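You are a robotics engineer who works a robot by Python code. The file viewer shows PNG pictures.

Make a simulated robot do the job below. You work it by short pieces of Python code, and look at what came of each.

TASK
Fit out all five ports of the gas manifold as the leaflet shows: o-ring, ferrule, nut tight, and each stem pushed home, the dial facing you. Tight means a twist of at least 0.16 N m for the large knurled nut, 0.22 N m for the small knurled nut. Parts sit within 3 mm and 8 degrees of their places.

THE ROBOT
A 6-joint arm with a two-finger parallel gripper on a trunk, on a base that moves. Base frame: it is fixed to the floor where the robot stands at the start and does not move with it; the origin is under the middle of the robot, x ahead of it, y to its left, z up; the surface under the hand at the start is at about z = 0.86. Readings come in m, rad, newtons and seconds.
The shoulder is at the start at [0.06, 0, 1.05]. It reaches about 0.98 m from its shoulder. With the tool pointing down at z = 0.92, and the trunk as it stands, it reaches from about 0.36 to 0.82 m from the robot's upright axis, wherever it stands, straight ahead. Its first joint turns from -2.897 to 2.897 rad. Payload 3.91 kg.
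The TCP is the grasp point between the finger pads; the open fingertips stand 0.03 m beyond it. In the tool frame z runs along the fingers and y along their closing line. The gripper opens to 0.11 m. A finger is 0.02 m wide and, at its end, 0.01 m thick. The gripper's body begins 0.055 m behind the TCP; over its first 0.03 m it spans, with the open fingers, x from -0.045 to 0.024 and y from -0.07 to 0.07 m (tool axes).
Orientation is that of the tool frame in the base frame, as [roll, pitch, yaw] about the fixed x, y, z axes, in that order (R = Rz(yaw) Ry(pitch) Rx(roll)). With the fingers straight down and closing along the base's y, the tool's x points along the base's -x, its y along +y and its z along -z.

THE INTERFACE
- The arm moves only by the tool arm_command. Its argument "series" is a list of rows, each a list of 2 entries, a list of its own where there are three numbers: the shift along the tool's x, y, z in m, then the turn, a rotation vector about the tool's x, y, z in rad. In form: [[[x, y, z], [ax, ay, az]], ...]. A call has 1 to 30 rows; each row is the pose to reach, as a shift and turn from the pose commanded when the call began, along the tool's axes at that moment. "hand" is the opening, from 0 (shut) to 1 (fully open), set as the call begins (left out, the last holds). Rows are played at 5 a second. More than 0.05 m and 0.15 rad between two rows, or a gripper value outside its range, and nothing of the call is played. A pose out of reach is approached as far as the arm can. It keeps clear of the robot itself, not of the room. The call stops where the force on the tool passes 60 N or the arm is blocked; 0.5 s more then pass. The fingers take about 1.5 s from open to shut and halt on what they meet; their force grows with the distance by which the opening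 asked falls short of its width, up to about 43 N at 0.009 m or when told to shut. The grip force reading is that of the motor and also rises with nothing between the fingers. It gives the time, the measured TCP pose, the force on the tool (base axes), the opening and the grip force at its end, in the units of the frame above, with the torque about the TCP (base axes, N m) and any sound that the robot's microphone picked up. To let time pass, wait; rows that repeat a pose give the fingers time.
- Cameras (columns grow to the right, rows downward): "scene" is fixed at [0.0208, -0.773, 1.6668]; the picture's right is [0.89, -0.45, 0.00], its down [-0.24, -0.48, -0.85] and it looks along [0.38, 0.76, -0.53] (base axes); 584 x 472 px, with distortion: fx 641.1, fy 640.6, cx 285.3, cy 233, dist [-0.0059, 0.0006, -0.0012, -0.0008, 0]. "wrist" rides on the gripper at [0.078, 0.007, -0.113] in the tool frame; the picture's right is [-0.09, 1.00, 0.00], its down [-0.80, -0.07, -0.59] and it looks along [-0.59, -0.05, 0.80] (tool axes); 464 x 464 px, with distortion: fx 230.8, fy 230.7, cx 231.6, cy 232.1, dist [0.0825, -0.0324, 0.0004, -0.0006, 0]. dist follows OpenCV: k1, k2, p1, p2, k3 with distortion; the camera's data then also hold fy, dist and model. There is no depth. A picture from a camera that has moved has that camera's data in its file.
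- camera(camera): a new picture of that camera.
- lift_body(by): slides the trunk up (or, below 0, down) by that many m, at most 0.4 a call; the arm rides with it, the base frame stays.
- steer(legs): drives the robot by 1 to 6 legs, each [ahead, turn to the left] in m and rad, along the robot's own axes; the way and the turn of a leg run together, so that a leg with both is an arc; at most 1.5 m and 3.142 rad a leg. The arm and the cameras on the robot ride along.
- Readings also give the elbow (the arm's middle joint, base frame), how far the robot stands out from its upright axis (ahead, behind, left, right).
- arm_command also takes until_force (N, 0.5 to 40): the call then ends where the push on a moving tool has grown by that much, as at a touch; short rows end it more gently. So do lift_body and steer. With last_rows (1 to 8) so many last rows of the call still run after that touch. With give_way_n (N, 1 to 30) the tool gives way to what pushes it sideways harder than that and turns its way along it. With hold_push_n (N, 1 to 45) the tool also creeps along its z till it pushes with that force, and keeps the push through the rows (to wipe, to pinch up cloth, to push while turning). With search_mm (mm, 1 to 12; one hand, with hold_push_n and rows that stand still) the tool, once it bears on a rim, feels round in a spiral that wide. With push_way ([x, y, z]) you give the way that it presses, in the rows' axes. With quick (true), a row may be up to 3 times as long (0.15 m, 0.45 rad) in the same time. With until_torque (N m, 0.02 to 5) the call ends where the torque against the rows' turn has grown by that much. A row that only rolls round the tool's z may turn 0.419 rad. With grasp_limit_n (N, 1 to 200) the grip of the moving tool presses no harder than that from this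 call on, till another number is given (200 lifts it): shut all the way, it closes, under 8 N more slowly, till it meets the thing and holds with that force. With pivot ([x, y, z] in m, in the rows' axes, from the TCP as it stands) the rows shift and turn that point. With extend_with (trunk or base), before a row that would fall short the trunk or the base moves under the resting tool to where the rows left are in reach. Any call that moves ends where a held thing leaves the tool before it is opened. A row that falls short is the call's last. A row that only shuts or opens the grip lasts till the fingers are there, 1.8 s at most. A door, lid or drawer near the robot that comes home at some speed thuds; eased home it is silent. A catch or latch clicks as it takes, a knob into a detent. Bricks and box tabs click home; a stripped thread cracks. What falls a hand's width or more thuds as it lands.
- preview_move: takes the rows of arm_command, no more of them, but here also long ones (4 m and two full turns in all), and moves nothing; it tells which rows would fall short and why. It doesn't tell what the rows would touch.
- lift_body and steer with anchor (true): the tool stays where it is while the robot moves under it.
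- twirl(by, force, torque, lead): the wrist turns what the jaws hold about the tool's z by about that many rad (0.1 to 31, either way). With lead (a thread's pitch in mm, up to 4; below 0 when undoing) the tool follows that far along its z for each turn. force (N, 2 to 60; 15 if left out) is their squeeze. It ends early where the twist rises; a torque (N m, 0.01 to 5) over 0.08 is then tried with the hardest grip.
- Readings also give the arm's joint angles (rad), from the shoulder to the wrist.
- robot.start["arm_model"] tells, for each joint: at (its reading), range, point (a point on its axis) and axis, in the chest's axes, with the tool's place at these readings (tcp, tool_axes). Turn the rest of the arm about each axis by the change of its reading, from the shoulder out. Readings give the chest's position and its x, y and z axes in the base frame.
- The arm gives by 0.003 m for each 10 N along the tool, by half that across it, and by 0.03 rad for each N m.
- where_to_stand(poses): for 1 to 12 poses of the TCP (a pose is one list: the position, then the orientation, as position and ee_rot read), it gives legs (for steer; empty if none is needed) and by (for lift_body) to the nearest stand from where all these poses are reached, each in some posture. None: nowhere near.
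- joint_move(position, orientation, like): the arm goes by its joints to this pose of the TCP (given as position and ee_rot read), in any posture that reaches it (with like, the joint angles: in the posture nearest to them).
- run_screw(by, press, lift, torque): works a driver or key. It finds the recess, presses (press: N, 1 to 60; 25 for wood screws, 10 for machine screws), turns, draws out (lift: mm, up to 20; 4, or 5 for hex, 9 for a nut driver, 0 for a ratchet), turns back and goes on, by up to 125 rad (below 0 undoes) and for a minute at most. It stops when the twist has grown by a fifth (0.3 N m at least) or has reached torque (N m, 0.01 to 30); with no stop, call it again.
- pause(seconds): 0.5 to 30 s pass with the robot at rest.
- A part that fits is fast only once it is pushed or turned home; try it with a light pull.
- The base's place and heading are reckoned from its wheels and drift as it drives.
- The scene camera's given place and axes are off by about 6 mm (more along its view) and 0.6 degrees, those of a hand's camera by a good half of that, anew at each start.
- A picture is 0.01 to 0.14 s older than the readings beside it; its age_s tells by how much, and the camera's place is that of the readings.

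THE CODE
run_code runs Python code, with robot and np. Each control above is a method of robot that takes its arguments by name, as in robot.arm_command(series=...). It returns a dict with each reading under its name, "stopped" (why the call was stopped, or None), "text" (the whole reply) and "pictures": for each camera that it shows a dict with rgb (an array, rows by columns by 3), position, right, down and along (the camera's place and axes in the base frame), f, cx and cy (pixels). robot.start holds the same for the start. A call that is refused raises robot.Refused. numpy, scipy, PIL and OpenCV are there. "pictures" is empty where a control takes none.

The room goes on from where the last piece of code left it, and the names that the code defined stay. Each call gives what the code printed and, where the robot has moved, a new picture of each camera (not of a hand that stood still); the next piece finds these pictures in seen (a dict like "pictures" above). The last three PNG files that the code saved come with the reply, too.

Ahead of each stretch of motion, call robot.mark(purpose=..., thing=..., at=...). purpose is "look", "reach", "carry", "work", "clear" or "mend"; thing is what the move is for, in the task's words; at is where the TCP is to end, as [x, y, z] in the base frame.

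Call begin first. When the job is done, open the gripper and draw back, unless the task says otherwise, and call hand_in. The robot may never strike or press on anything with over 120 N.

Request:
begin()

```text
The code runs in /workdir/runs/start0.
clock: 0.0
position: [0.4155, -0.1078, 1.1709]
ee_rot: [3.14, 0.0, -3.141]
wrist_force: [0.7, -0.1, -0.2]
ft_torque: [0.01, 0.02, 0.01]
finger_gap: 0.1099
gripper_force: 0.1
joint angles: [0.293, -0.075, 0.0, 1.955, 0.0, 1.262, -0.293]
elbow: [0.0689, -0.0027, 1.4513]
trunk travel left (down, up): [-0.475, 0.135]
robot x, y, heading: [-0.0002, 0.0005, -0.007]
stands out: [0.464, 0.26, 0.263, 0.263]
chest position: [-0.0001, -0.0009, 1.0491]
chest axes: [[1.0, 0.0, 0.0], [0.0, 1.0, 0.0], [0.0, 0.0, 1.0]]
at 0 s; pictures: scene, wrist
```

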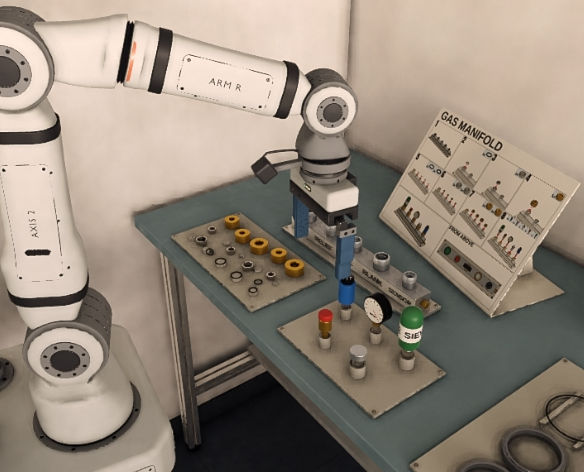

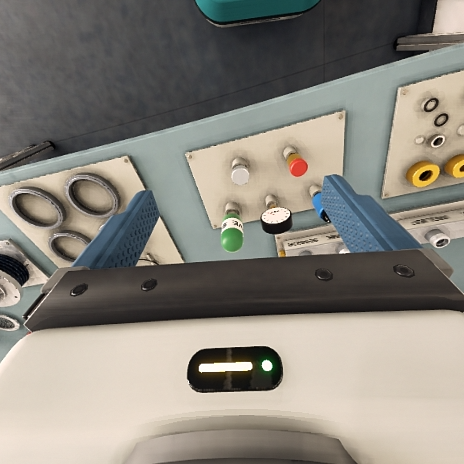

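```python
from PIL import Image
import cv2
print(robot.start.keys())
for k,v in robot.start.items():
    if k!='pictures': print(k, v)
for c,p in robot.start['pictures'].items():
    print(c,{k:v for k,v in p.items() if k!='rgb'})
def crop(p,x0,y0,x1,y1,s,name):
    im=p['rgb'] if isinstance(p,dict) else p
    c=cv2.resize(np.ascontiguousarray(im[y0:y1,x0:x1]),None,fx=s,fy=s,interpolation=cv2.INTER_CUBIC)
    Image.fromarray(c).save(name)
S0=robot.start['pictures']['scene']; W0=robot.start['pictures']['wrist']
crop(S0,370,95,584,325,5,'leaf.png')
crop(S0,160,190,460,420,4,'tray.png')
crop(W0,170,70,464,290,4,'w.png')
```

```text
dict_keys(['stopped', 'text', 'clock', 'position', 'ee_rot', 'wrist_force', 'ft_torque', 'finger_gap', 'gripper_force', 'joint angles', 'elbow', 'trunk travel left (down, up)', 'robot x, y, heading', 'stands out', 'chest position', 'chest axes', 'pictures', 'arm_model'])
stopped None
text clock: 0.0
position: [0.4155, -0.1078, 1.1709]
ee_rot: [3.14, 0.0, -3.141]
wrist_force: [0.7, -0.1, -0.2]
ft_torque: [0.01, 0.02, 0.01]
finger_gap: 0.1099
gripper_force: 0.1
joint angles: [0.293, -0.075, 0.0, 1.955, 0.0, 1.262, -0.293]
elbow: [0.0689, -0.0027, 1.4513]
trunk travel left (down, up): [-0.475, 0.135]
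robot x, y, heading: [-0.0002, 0.0005, -0.007]
stands out: [0.464, 0.26, 0.263, 0.263]
chest position: [-0.0001, -0.0009, 1.0491]
chest axes: [[1.0, 0.0, 0.0], [0.0, 1.0, 0.0], [0.0, 0.0, 1.0]]
clock 0.0
position [0.4155, -0.1078, 1.1709]
ee_rot [3.14, 0.0, -3.141]
wrist_force [0.7, -0.1, -0.2]
ft_torque [0.01, 0.02, 0.01]
finger_gap 0.1099
gripper_force 0.1
joint angles [0.293, -0.075, 0.0, 1.955, 0.0, 1.262, -0.293]
elbow [0.0689, -0.0027, 1.4513]
trunk travel left (down, up) [-0.475, 0.135]
robot x, y, heading [-0.0002, 0.0005, -0.007]
stands out [0.464, 0.26, 0.263, 0.263]
chest position [-0.0001, -0.0009, 1.0491]
chest axes [[1.0, 0.0, 0.0], [0.0, 1.0, 0.0], [0.0, 0.0, 1.0]]
arm_model {'at': [0.29322, -0.0754, 0.0, 1.95442, -0.00052, 1.26222, -0.29252], 'range': [[-2.86234, 2.86234], [-1.46608, 2.05949], [0.0, 0.0], [0.03491, 2.56563], [-2.86234, 2.86234], [-2.00713, 2.00713], [-3.00197, 3.00197]], 'point': [[0.06, 0.0, -0.1598], [0.06, 0.0, 0.0002], [0.0513, 0.0026, 0.1198], [0.0672, -0.0022, 0.4019], [0.1861, -0.0381, 0.402], [0.4156, -0.1074, 0.3256], [0.4157, -0.1075, 0.2556]], 'axis': [[0.0, 0.0, -1.0], [0.289, 0.9573, 0.0], [0.0, 0.0, 0.0], [0.289, 0.9573, 0.0], [0.9122, -0.2754, -0.3033], [0.2889, 0.9574, -0.0004], [0.0003, -0.0005, -1.0]], 'slides': [False, False, False, False, False, False, False], 'tcp': [0.4157, -0.1075, 0.1206], 'tool_axes': [[-1.0, 0.0005, -0.0003], [0.0005, 1.0, -0.0005], [0.0003, -0.0005, -1.0]]}
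scene {'position': array([ 0.0208, -0.773 ,  1.6668]), 'right': array([ 0.8949, -0.4462,  0.    ]), 'down': array([-0.2374, -0.476 , -0.8468]), 'along': array([ 0.3779,  0.7578, -0.5319]), 'f': 641.1, 'cx': 285.3, 'cy': 233.0, 'fy': 640.6, 'dist': array([-0.0059,  0.0006, -0.0012, -0.0008,  0.    ]), 'model': 'radial', 'age_s': 0.095}
wrist {'position': array([ 0.3384, -0.1011,  1.2828]), 'right': array([ 0.0889,  0.9961, -0.0024]), 'down': array([ 0.801 , -0.07  ,  0.5945]), 'along': array([ 0.5919, -0.0547, -0.8042]), 'f': 230.8, 'cx': 231.6, 'cy': 232.1, 'fy': 230.7, 'dist': array([ 0.0825, -0.0324,  0.0004, -0.0006,  0.    ]), 'model': 'radial', 'age_s': 0.106}
at 0 s; pictures: leaf.png, tray.png, w.png
```

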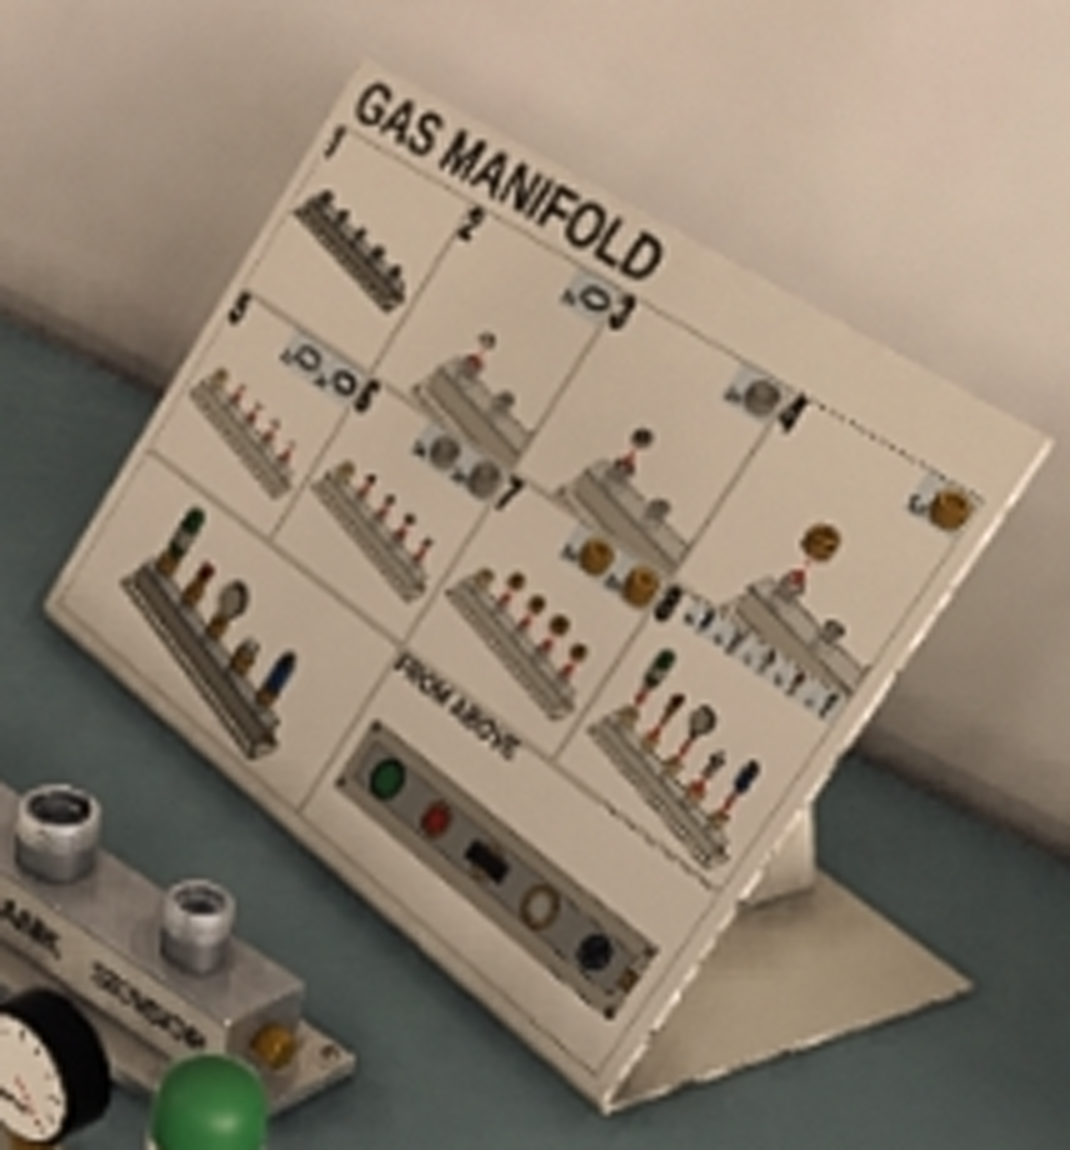

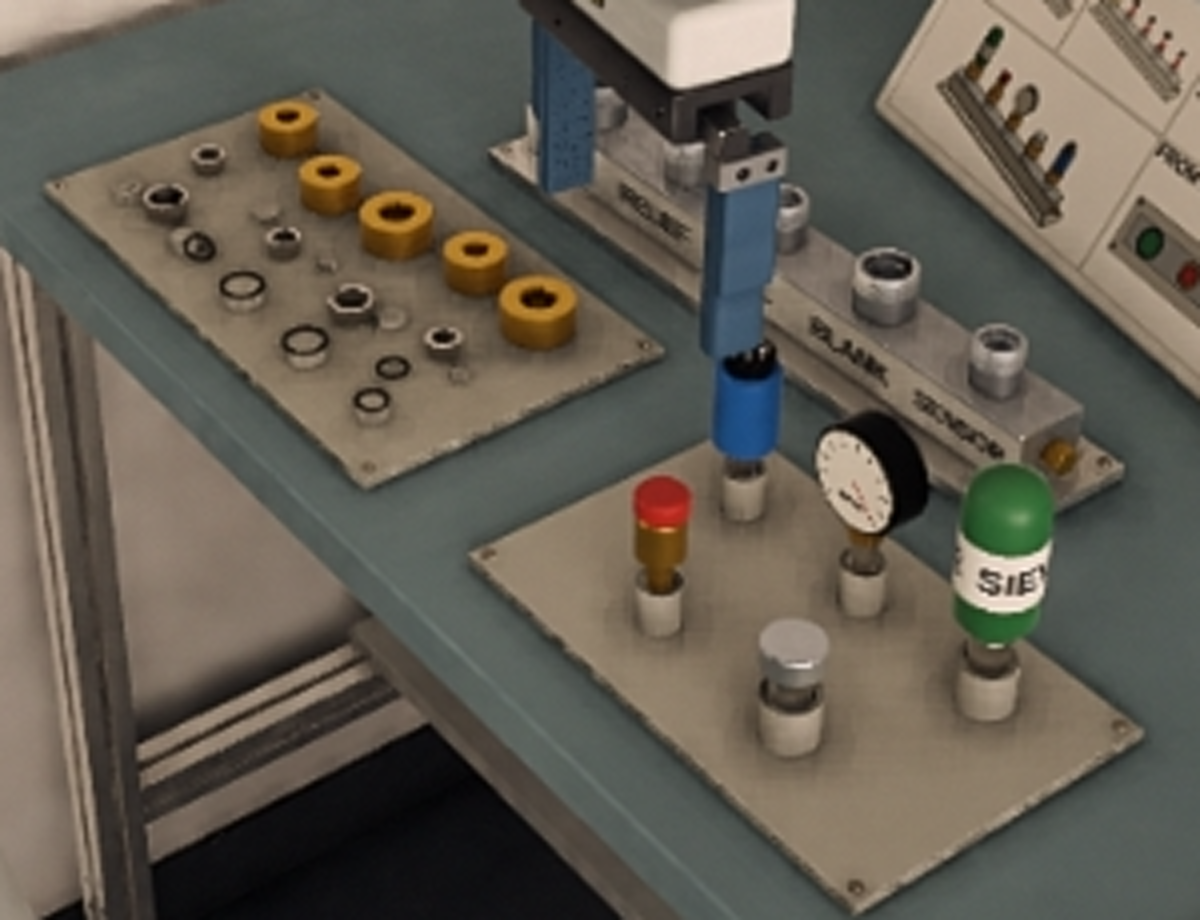

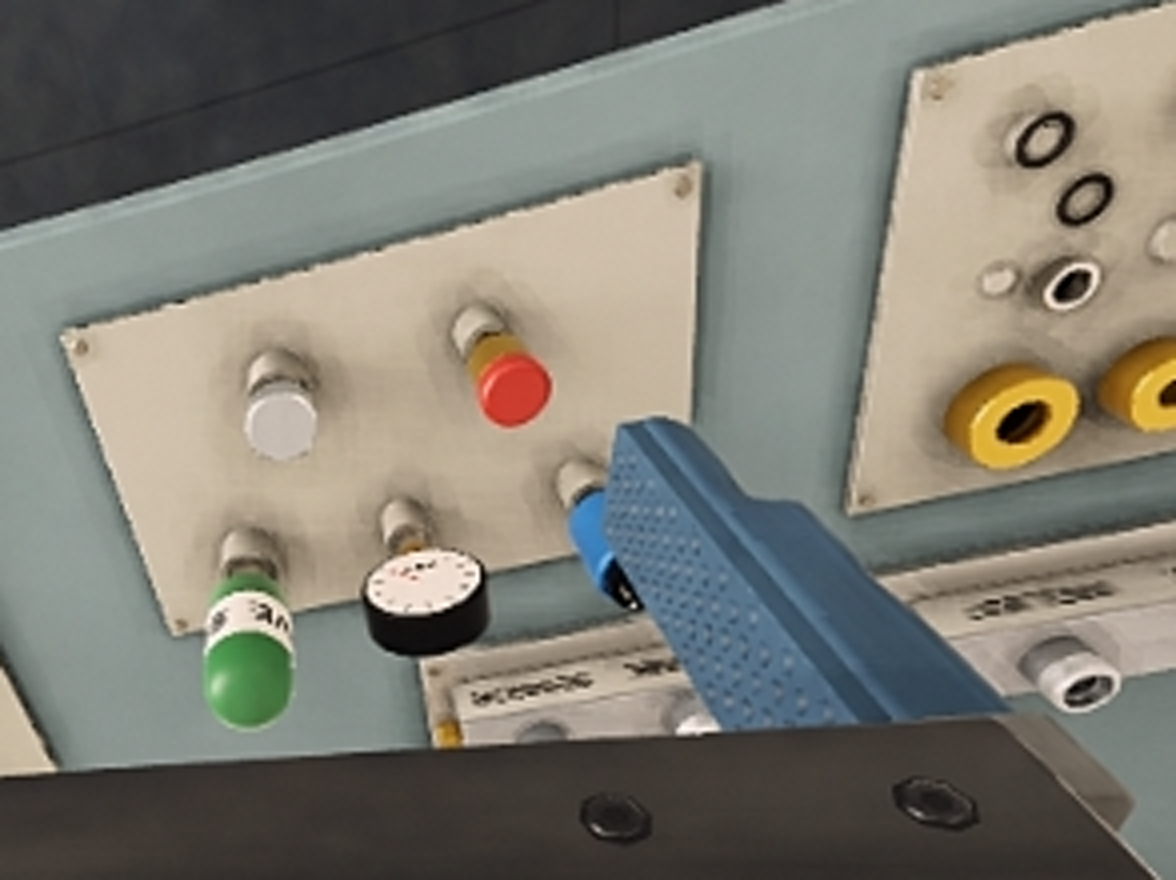

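```python
from scipy.spatial.transform import Rotation as Rot
np.set_printoptions(precision=4,suppress=True,linewidth=150)
def Kof(p): return np.array([[p['f'],0,p['cx']],[0,p['fy'],p['cy']],[0,0,1]])
def Rc(p):
    M=np.array([p['right'],p['down'],p['along']]).T
    u,s,vt=np.linalg.svd(M); return u@vt
def ray(p,u,v):
    x=cv2.undistortPoints(np.array([[[u,v]]],float),Kof(p),np.array(p['dist']))[0,0]
    d=Rc(p)@np.array([x[0],x[1],1]); return np.array(p['position']),d/np.linalg.norm(d)
def onz(p,u,v,z):
    o,d=ray(p,u,v); return o+d*(z-o[2])/d[2]
def proj(p,X):
    X=np.atleast_2d(np.array(X,float)); c=(X-p['position'])@Rc(p)
    uv,_=cv2.projectPoints(c,np.zeros(3),np.zeros(3),Kof(p),np.array(p['dist'])); return uv[:,0]
def tri(obs):
    A=np.zeros((3,3));b=np.zeros(3);rs=[ray(*o) for o in obs]
    for o,d in rs:
        M=np.eye(3)-np.outer(d,d);A+=M;b+=M@o
    X=np.linalg.solve(A,b)
    return X,[round(float(np.linalg.norm(np.cross(X-o,d))),4) for o,d in rs]
def s_(x,y): return (S0,160+(x+.5)/4-.5,190+(y+.5)/4-.5)
def w_(x,y): return (W0,170+(x+.5)/4-.5,70+(y+.5)/4-.5)
pairs={'stemtray screw FL':((488,553),(683,185)),'stemtray screw FR':((856,888),(80,346)),'stemtray screw BR':((1119,727),(180,627)),
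'parts screw FR':((368,467),(936,88)),'parts screw BR':((643,345),(866,499)),'red top':((662,495),(514,392)),'blank top':((794,641),(281,427)),
'nut5 top':((539,297),(1023,423)),'oring a':((372,399),(1045,139)),'oring b':((393,367),(1085,198)),'ferr':((443,337),(1072,285)),'manif screw':((1103,463),(434,672))}
for k,(a,b) in pairs.items(): print(k,*tri([s_(*a),w_(*b)]))
# leaflet rectify
src=np.float32([[367,60],[1054,438],[607,1112],[45,607]])/5+np.float32([370,95])-0.4
H=cv2.getPerspectiveTransform(src,np.float32([[0,0],[1300,0],[1300,1000],[0,1000]]))
Image.fromarray(cv2.warpPerspective(S0['rgb'],H,(1300,1000),flags=cv2.INTER_LANCZOS4)).save('leaf.png')
crop(S0,170,205,330,315,8,'tray.png')
crop(W0,380,70,464,260,7,'w.png')
```

```text
stemtray screw FL [0.4292 0.0626 0.8707] [0.0004, 0.0004]
stemtray screw FR [ 0.4703 -0.1889  0.8699] [0.0015, 0.0015]
stemtray screw BR [ 0.623  -0.1646  0.8715] [0.0004, 0.0004]
parts screw FR [0.4062 0.1494 0.8685] [0.0, 0.0]
parts screw BR [0.5766 0.1751 0.8714] [0.0004, 0.0004]
red top [ 0.4771 -0.0144  0.9445] [0.0005, 0.0005]
blank top [ 0.4919 -0.1022  0.9239] [0.0009, 0.0009]
nut5 top [0.5368 0.219  0.887 ] [0.0001, 0.0001]
oring a [0.4264 0.1903 0.8761] [0.0004, 0.0004]
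oring b [0.4511 0.2193 0.869 ] [0.0005, 0.0005]
ferr [0.4827 0.2241 0.875 ] [0.0001, 0.0001]
manif screw [ 0.6975 -0.026   0.8717] [0.0252, 0.0252]
at 0 s; pictures: leaf.png, tray.png, w.png
```

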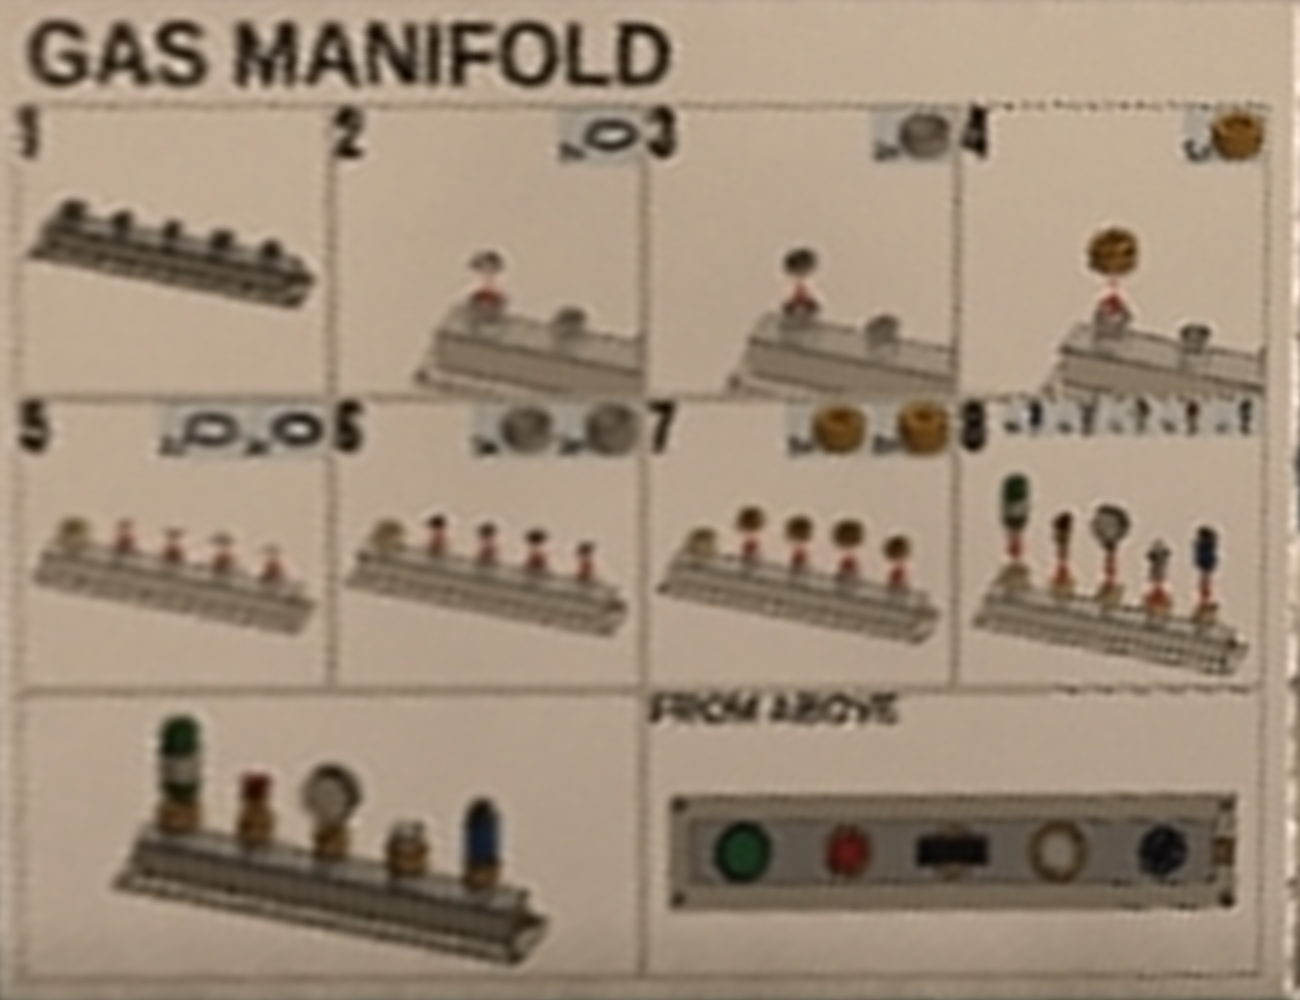

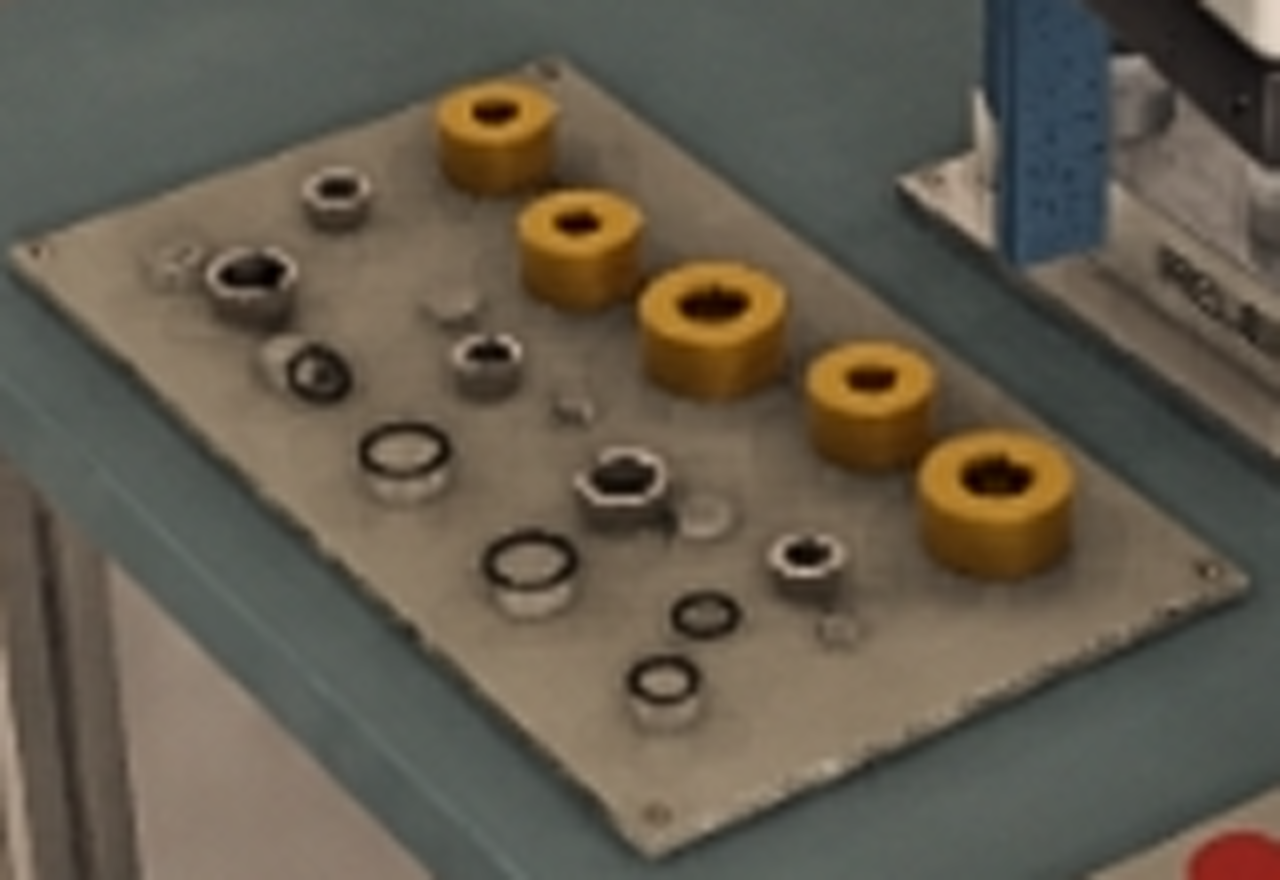

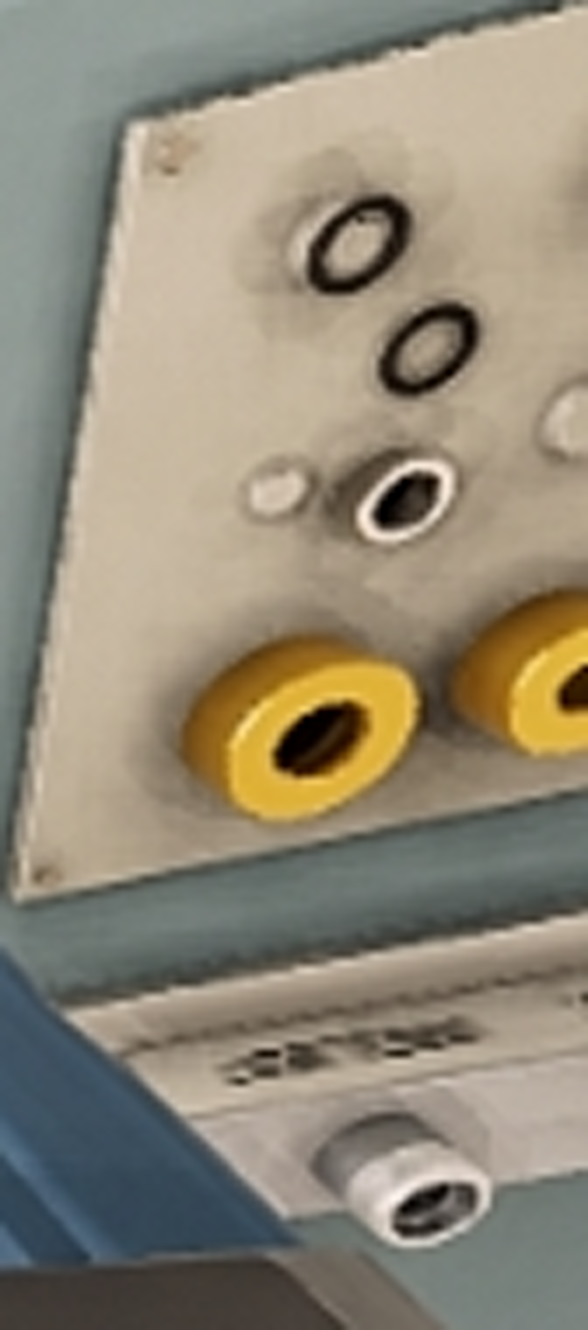

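```python
def t8(x,y): return (S0,170+(x+.5)/8-.5,205+(y+.5)/8-.5)
for k,(x,y,z) in {'oS1':(663,679,.876),'oS2':(706,615,.870),'oL1':(531,561,.876),'oL2':(405,451,.876),'oS3':(320,373,.873),'ped':(280,352,.875),
 'fS1':(807,553,.876),'fL1':(622,476,.877),'fS2':(487,353,.876),'fL2':(252,271,.877),'fS3':(337,188,.876),
 'n5':(997,473,.887),'n4':(872,377,.886),'n3':(714,302,.887),'n2':(579,222,.886),'n1':(496,110,.886)}.items():
    print(k,onz(*t8(x,y),z))
def w7(x,y): return (W0,380+(x+.5)/7-.5,70+(y+.5)/7-.5)
for nm,sp in {'p5':(998,343),'p4':(886,267),'p3':(780,200)}.items():
    print(nm,[onz(*s_(*sp),z) for z in (0.91,0.92,0.93)])
print([onz(*w7(434,1208),z) for z in (0.91,0.92,0.93)])
print(onz(*s_(1103,463),.871),onz(*w_(434,672),.871),onz(*s_(514,148),.871))
crop(S0,275,200,450,325,7,'m.png')
```

```text
oS1 [0.4264 0.1902 0.876 ]
oS2 [0.4507 0.2177 0.87  ]
oL1 [0.4162 0.2524 0.876 ]
oL2 [0.4054 0.3146 0.876 ]
oS3 [0.3998 0.365  0.873 ]
ped [0.3926 0.377  0.875 ]
fS1 [0.4826 0.2233 0.876 ]
fL1 [0.4527 0.2762 0.877 ]
fS2 [0.4436 0.3493 0.876 ]
fL2 [0.3992 0.4171 0.877 ]
fS3 [0.4377 0.4502 0.876 ]
n5 [0.5369 0.2197 0.887 ]
n4 [0.528  0.2771 0.886 ]
n3 [0.5043 0.3294 0.887 ]
n2 [0.4878 0.3864 0.886 ]
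n1 [0.4905 0.4551 0.886 ]
p5 [array([0.7096, 0.0507, 0.91  ]), array([0.7005, 0.0398, 0.92  ]), array([0.6914, 0.029 , 0.93  ])]
p4 [array([0.6972, 0.1328, 0.91  ]), array([0.6883, 0.1209, 0.92  ]), array([0.6793, 0.1089, 0.93  ])]
p3 [array([0.6818, 0.2133, 0.91  ]), array([0.673 , 0.2002, 0.92  ]), array([0.6643, 0.1872, 0.93  ])]
[array([0.6736, 0.286 , 0.91  ]), array([0.6646, 0.2756, 0.92  ]), array([0.6556, 0.2652, 0.93  ])]
[ 0.7317 -0.0132  0.871 ] [ 0.6661 -0.0262  0.871 ] [0.6048 0.3832 0.871 ]
at 0 s; pictures: m.png
```

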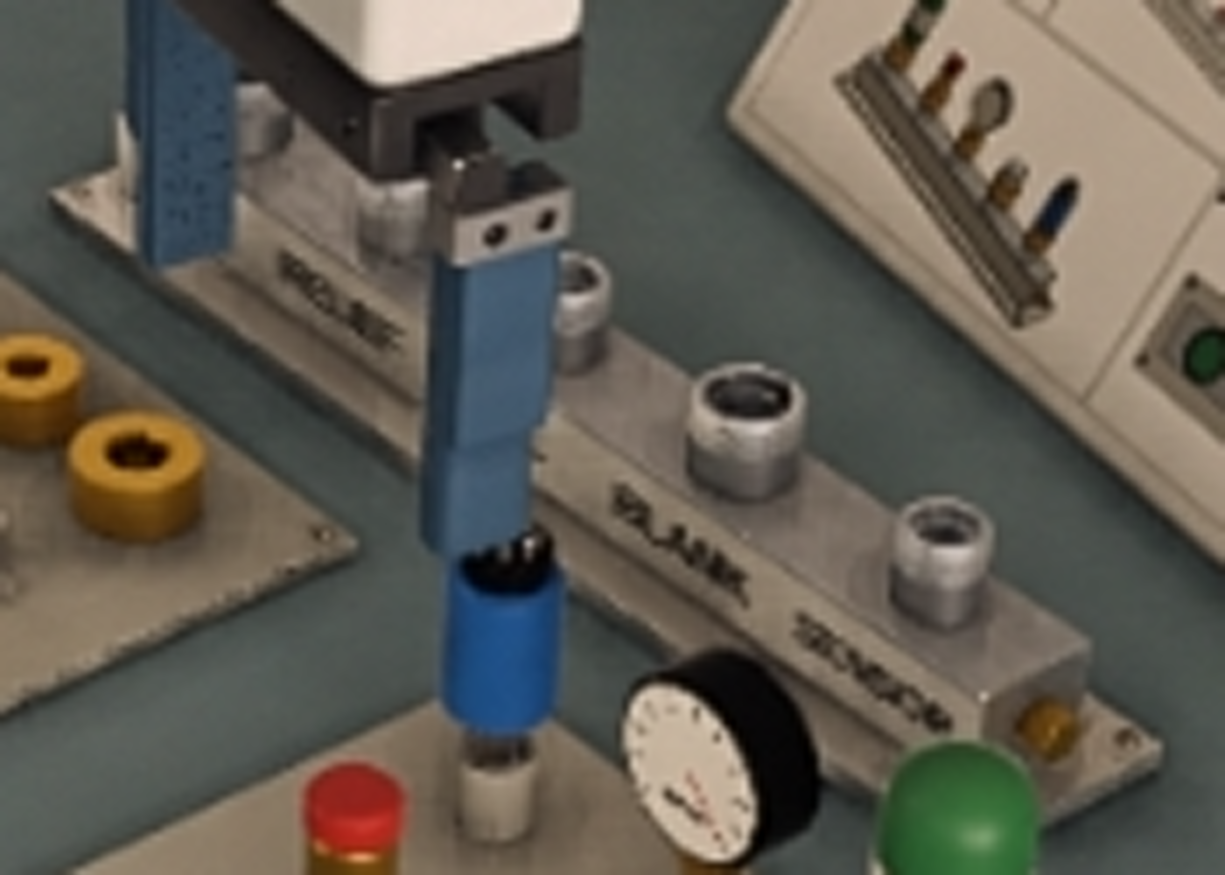

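```python
import time
YAW=np.radians(9.3)
def Rd(yaw=YAW): return Rot.from_euler('xyz',[np.pi,0,np.pi+yaw]).as_matrix()
ST={'r':robot.start}
LOG=[]
def cur():
    r=ST['r']; return np.array(r['position'],float),Rot.from_euler('xyz',r['ee_rot']).as_matrix()
def show(r):
    print('t',r['clock'],'pos',r['position'],'rot',r['ee_rot'],'F',r['wrist_force'],'T',r['ft_torque'],'gap',r['finger_gap'],'gf',r['gripper_force'],'stopped',r['stopped'])
    known=('clock','position','ee_rot','wrist_force','ft_torque','finger_gap','gripper_force','joint angles','elbow','trunk travel','robot x','stands out','chest ')
    for l in r['text'].split('\n'):
        if l.strip() and not l.startswith(known): print('   >',l)
def upd(r,quiet=False):
    ST['r']=r
    if not quiet: show(r)
    return r
def path(pts,rad=0.04,n=400):
    pts=[np.array(p,float) for p in pts]; out=[pts[0]]
    for i in range(1,len(pts)-1):
        a,b,c=pts[i-1],pts[i],pts[i+1]
        la,lc=np.linalg.norm(b-a),np.linalg.norm(c-b)
        if la<1e-6 or lc<1e-6: continue
        r=rad[i-1] if hasattr(rad,'__len__') else rad
        ra=min(r,la*(0.7 if i==1 else 0.5)); rc=min(r,lc*(0.7 if i==len(pts)-2 else 0.5))
        p0=b+(a-b)/la*ra; p2=b+(c-b)/lc*rc
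        for t in np.linspace(0,1,30): out.append((1-t)**2*p0+2*t*(1-t)*b+t*t*p2)
    out.append(pts[-1]); out=np.array(out)
    s=np.r_[0,np.cumsum(np.linalg.norm(np.diff(out,axis=0),axis=1))]
    return out,s
def rows_for(pts,R1=None,step=0.042,rad=0.04,nmin=2,rot_span=(0,1),astep=0.14):
    p0,R0=cur()
    if R1 is None: R1=R0
    P,s=path([p0]+list(pts),rad); L=s[-1]
    rv=Rot.from_matrix(R0.T@R1).as_rotvec()
    for n in range(nmin,31):
        t=np.arange(1,n+1)/n
        a=min(0.5,max(0.25,2.0/n))
        vm=1/(1-a)
        u=np.where(t<a,vm*t*t/(2*a),np.where(t>1-a,1-vm*(1-t)**2/(2*a),vm*(t-a/2)))
        w=np.clip((u-rot_span[0])/(rot_span[1]-rot_span[0]),0,1)
        if np.diff(np.r_[0,u]).max()*L<=step and np.diff(np.r_[0,w]).max()*np.linalg.norm(rv)<=astep: break
    rows=[]
    for ui,wi in zip(u,w):
        p=np.array([np.interp(ui*L,s,P[:,k]) for k in range(3)])
        rows.append([list(map(float,R0.T@(p-p0))),list(map(float,rv*wi))])
    return rows
def go(pts,R1=None,gap=None,step=0.042,rad=0.04,nmin=2,rot_span=(0,1),quiet=False,**kw):
    if np.ndim(pts)==1: pts=[pts]
    rows=rows_for(pts,R1,step,rad,nmin,rot_span)
    if gap is not None: kw['hand']=float(np.clip(gap/0.11,0,1))
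    return upd(robot.arm_command(series=rows,**kw),quiet)
def snap(name,cam='wrist'):
    r=robot.camera(camera=cam); p=r['pictures'][cam]; p=dict(p)
    p['tcp'],p['R']=cur(); p['gap']=ST['r']['finger_gap']; p['name']=name; p['cam']=cam
    PIC[name]=p; return p
PIC={}
W0=dict(W0); W0['tcp'],W0['R']=cur(); W0['gap']=0.1099; W0['name']='w0'; W0['cam']='wrist'; PIC['w0']=W0
tgt=[0.415,0.30,1.04]
print(robot.preview_move(series=rows_for([[0.415,0.2,1.14],tgt],Rd(),rad=0.15))['text'])
robot.mark(purpose='reach',thing='large o-ring',at=[0.405,0.315,0.904])
go([[0.415,0.2,1.14],tgt],Rd(),gap=0.04,rad=0.15)
print(ST['r']['text'])
p=snap('a1'); s1=snap('s1','scene')
crop(p,0,0,464,290,3,'w.png')
crop(s1,275,195,450,325,7,'m.png')
```

```text
every row is in reach
t 3.5 pos [0.4158, 0.2989, 1.0385] rot [-3.135, 0.0, -2.983] F [-0.2, -0.1, 0.4] T [0.0, 0.01, 0.0] gap 0.0396 gf 0.0 stopped None
   > joints allow a turn about the tool's z of: [2.443, -3.491]
clock: 3.5
position: [0.4158, 0.2989, 1.0385]
ee_rot: [-3.135, 0.0, -2.983]
wrist_force: [-0.2, -0.1, 0.4]
ft_torque: [0.0, 0.01, 0.0]
finger_gap: 0.0396
gripper_force: 0.0
joint angles: [-0.703, 0.265, 0.0, 1.918, -0.007, 0.962, 0.552]
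elbow: [0.1667, 0.0906, 1.4253]
joints allow a turn about the tool's z of: [2.443, -3.491]
trunk travel left (down, up): [-0.475, 0.135]
robot x, y, heading: [-0.0002, 0.0005, -0.007]
stands out: [0.474, 0.26, 0.36, 0.263]
chest position: [0.0001, -0.0008, 1.0491]
chest axes: [[1.0, 0.0, -0.0002], [0.0, 1.0, -0.0001], [0.0002, 0.0001, 1.0]]
at 4 s; pictures: scene, wrist, w.png, m.png
```

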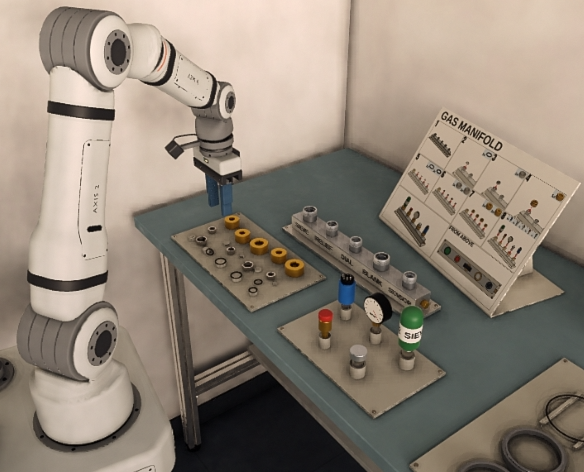

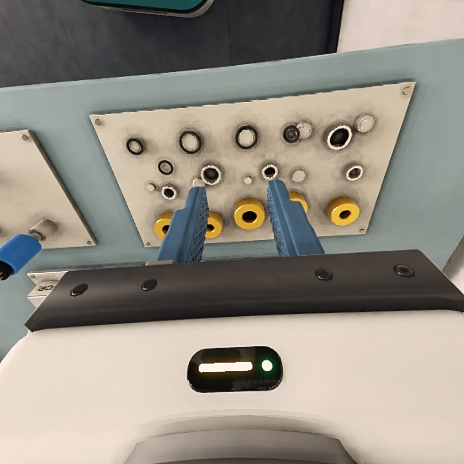

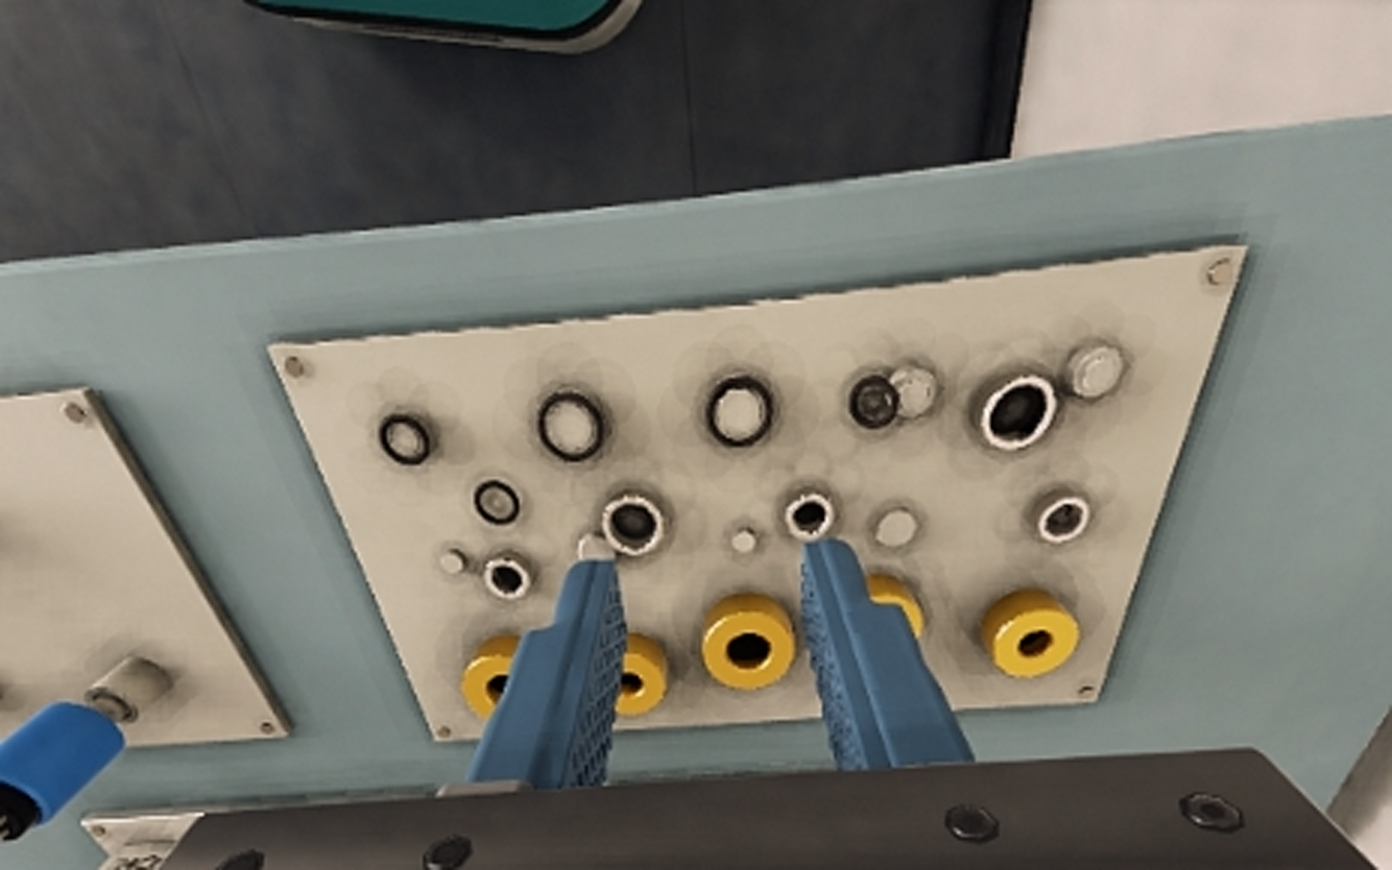

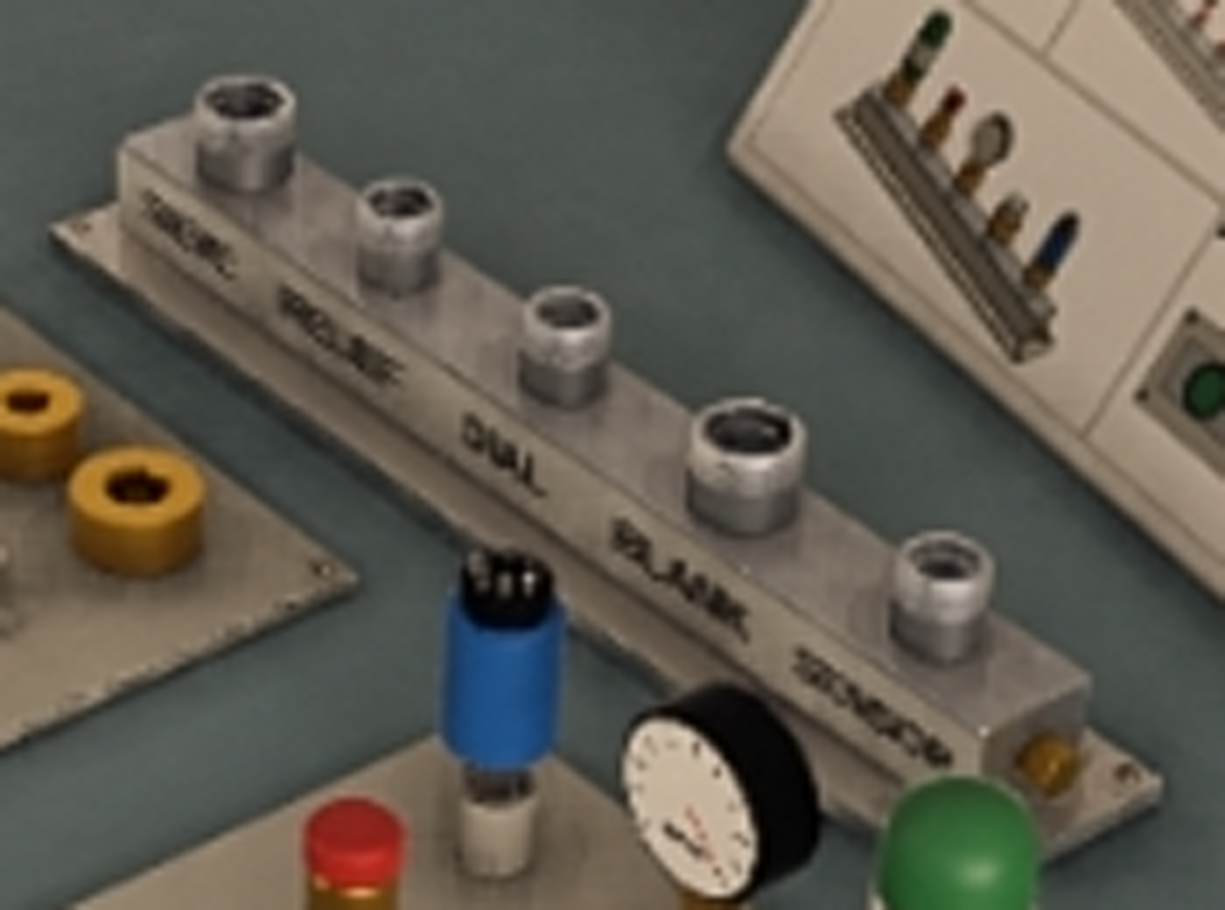

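```python
p=PIC['a1']
crop(p,115,115,265,210,9,'w.png')
crop(p,245,100,395,195,9,'w2.png')
crop(PIC['s1'],185,220,255,275,18,'m.png')
```

```text
at 4 s; pictures: w.png, w2.png, m.png
```

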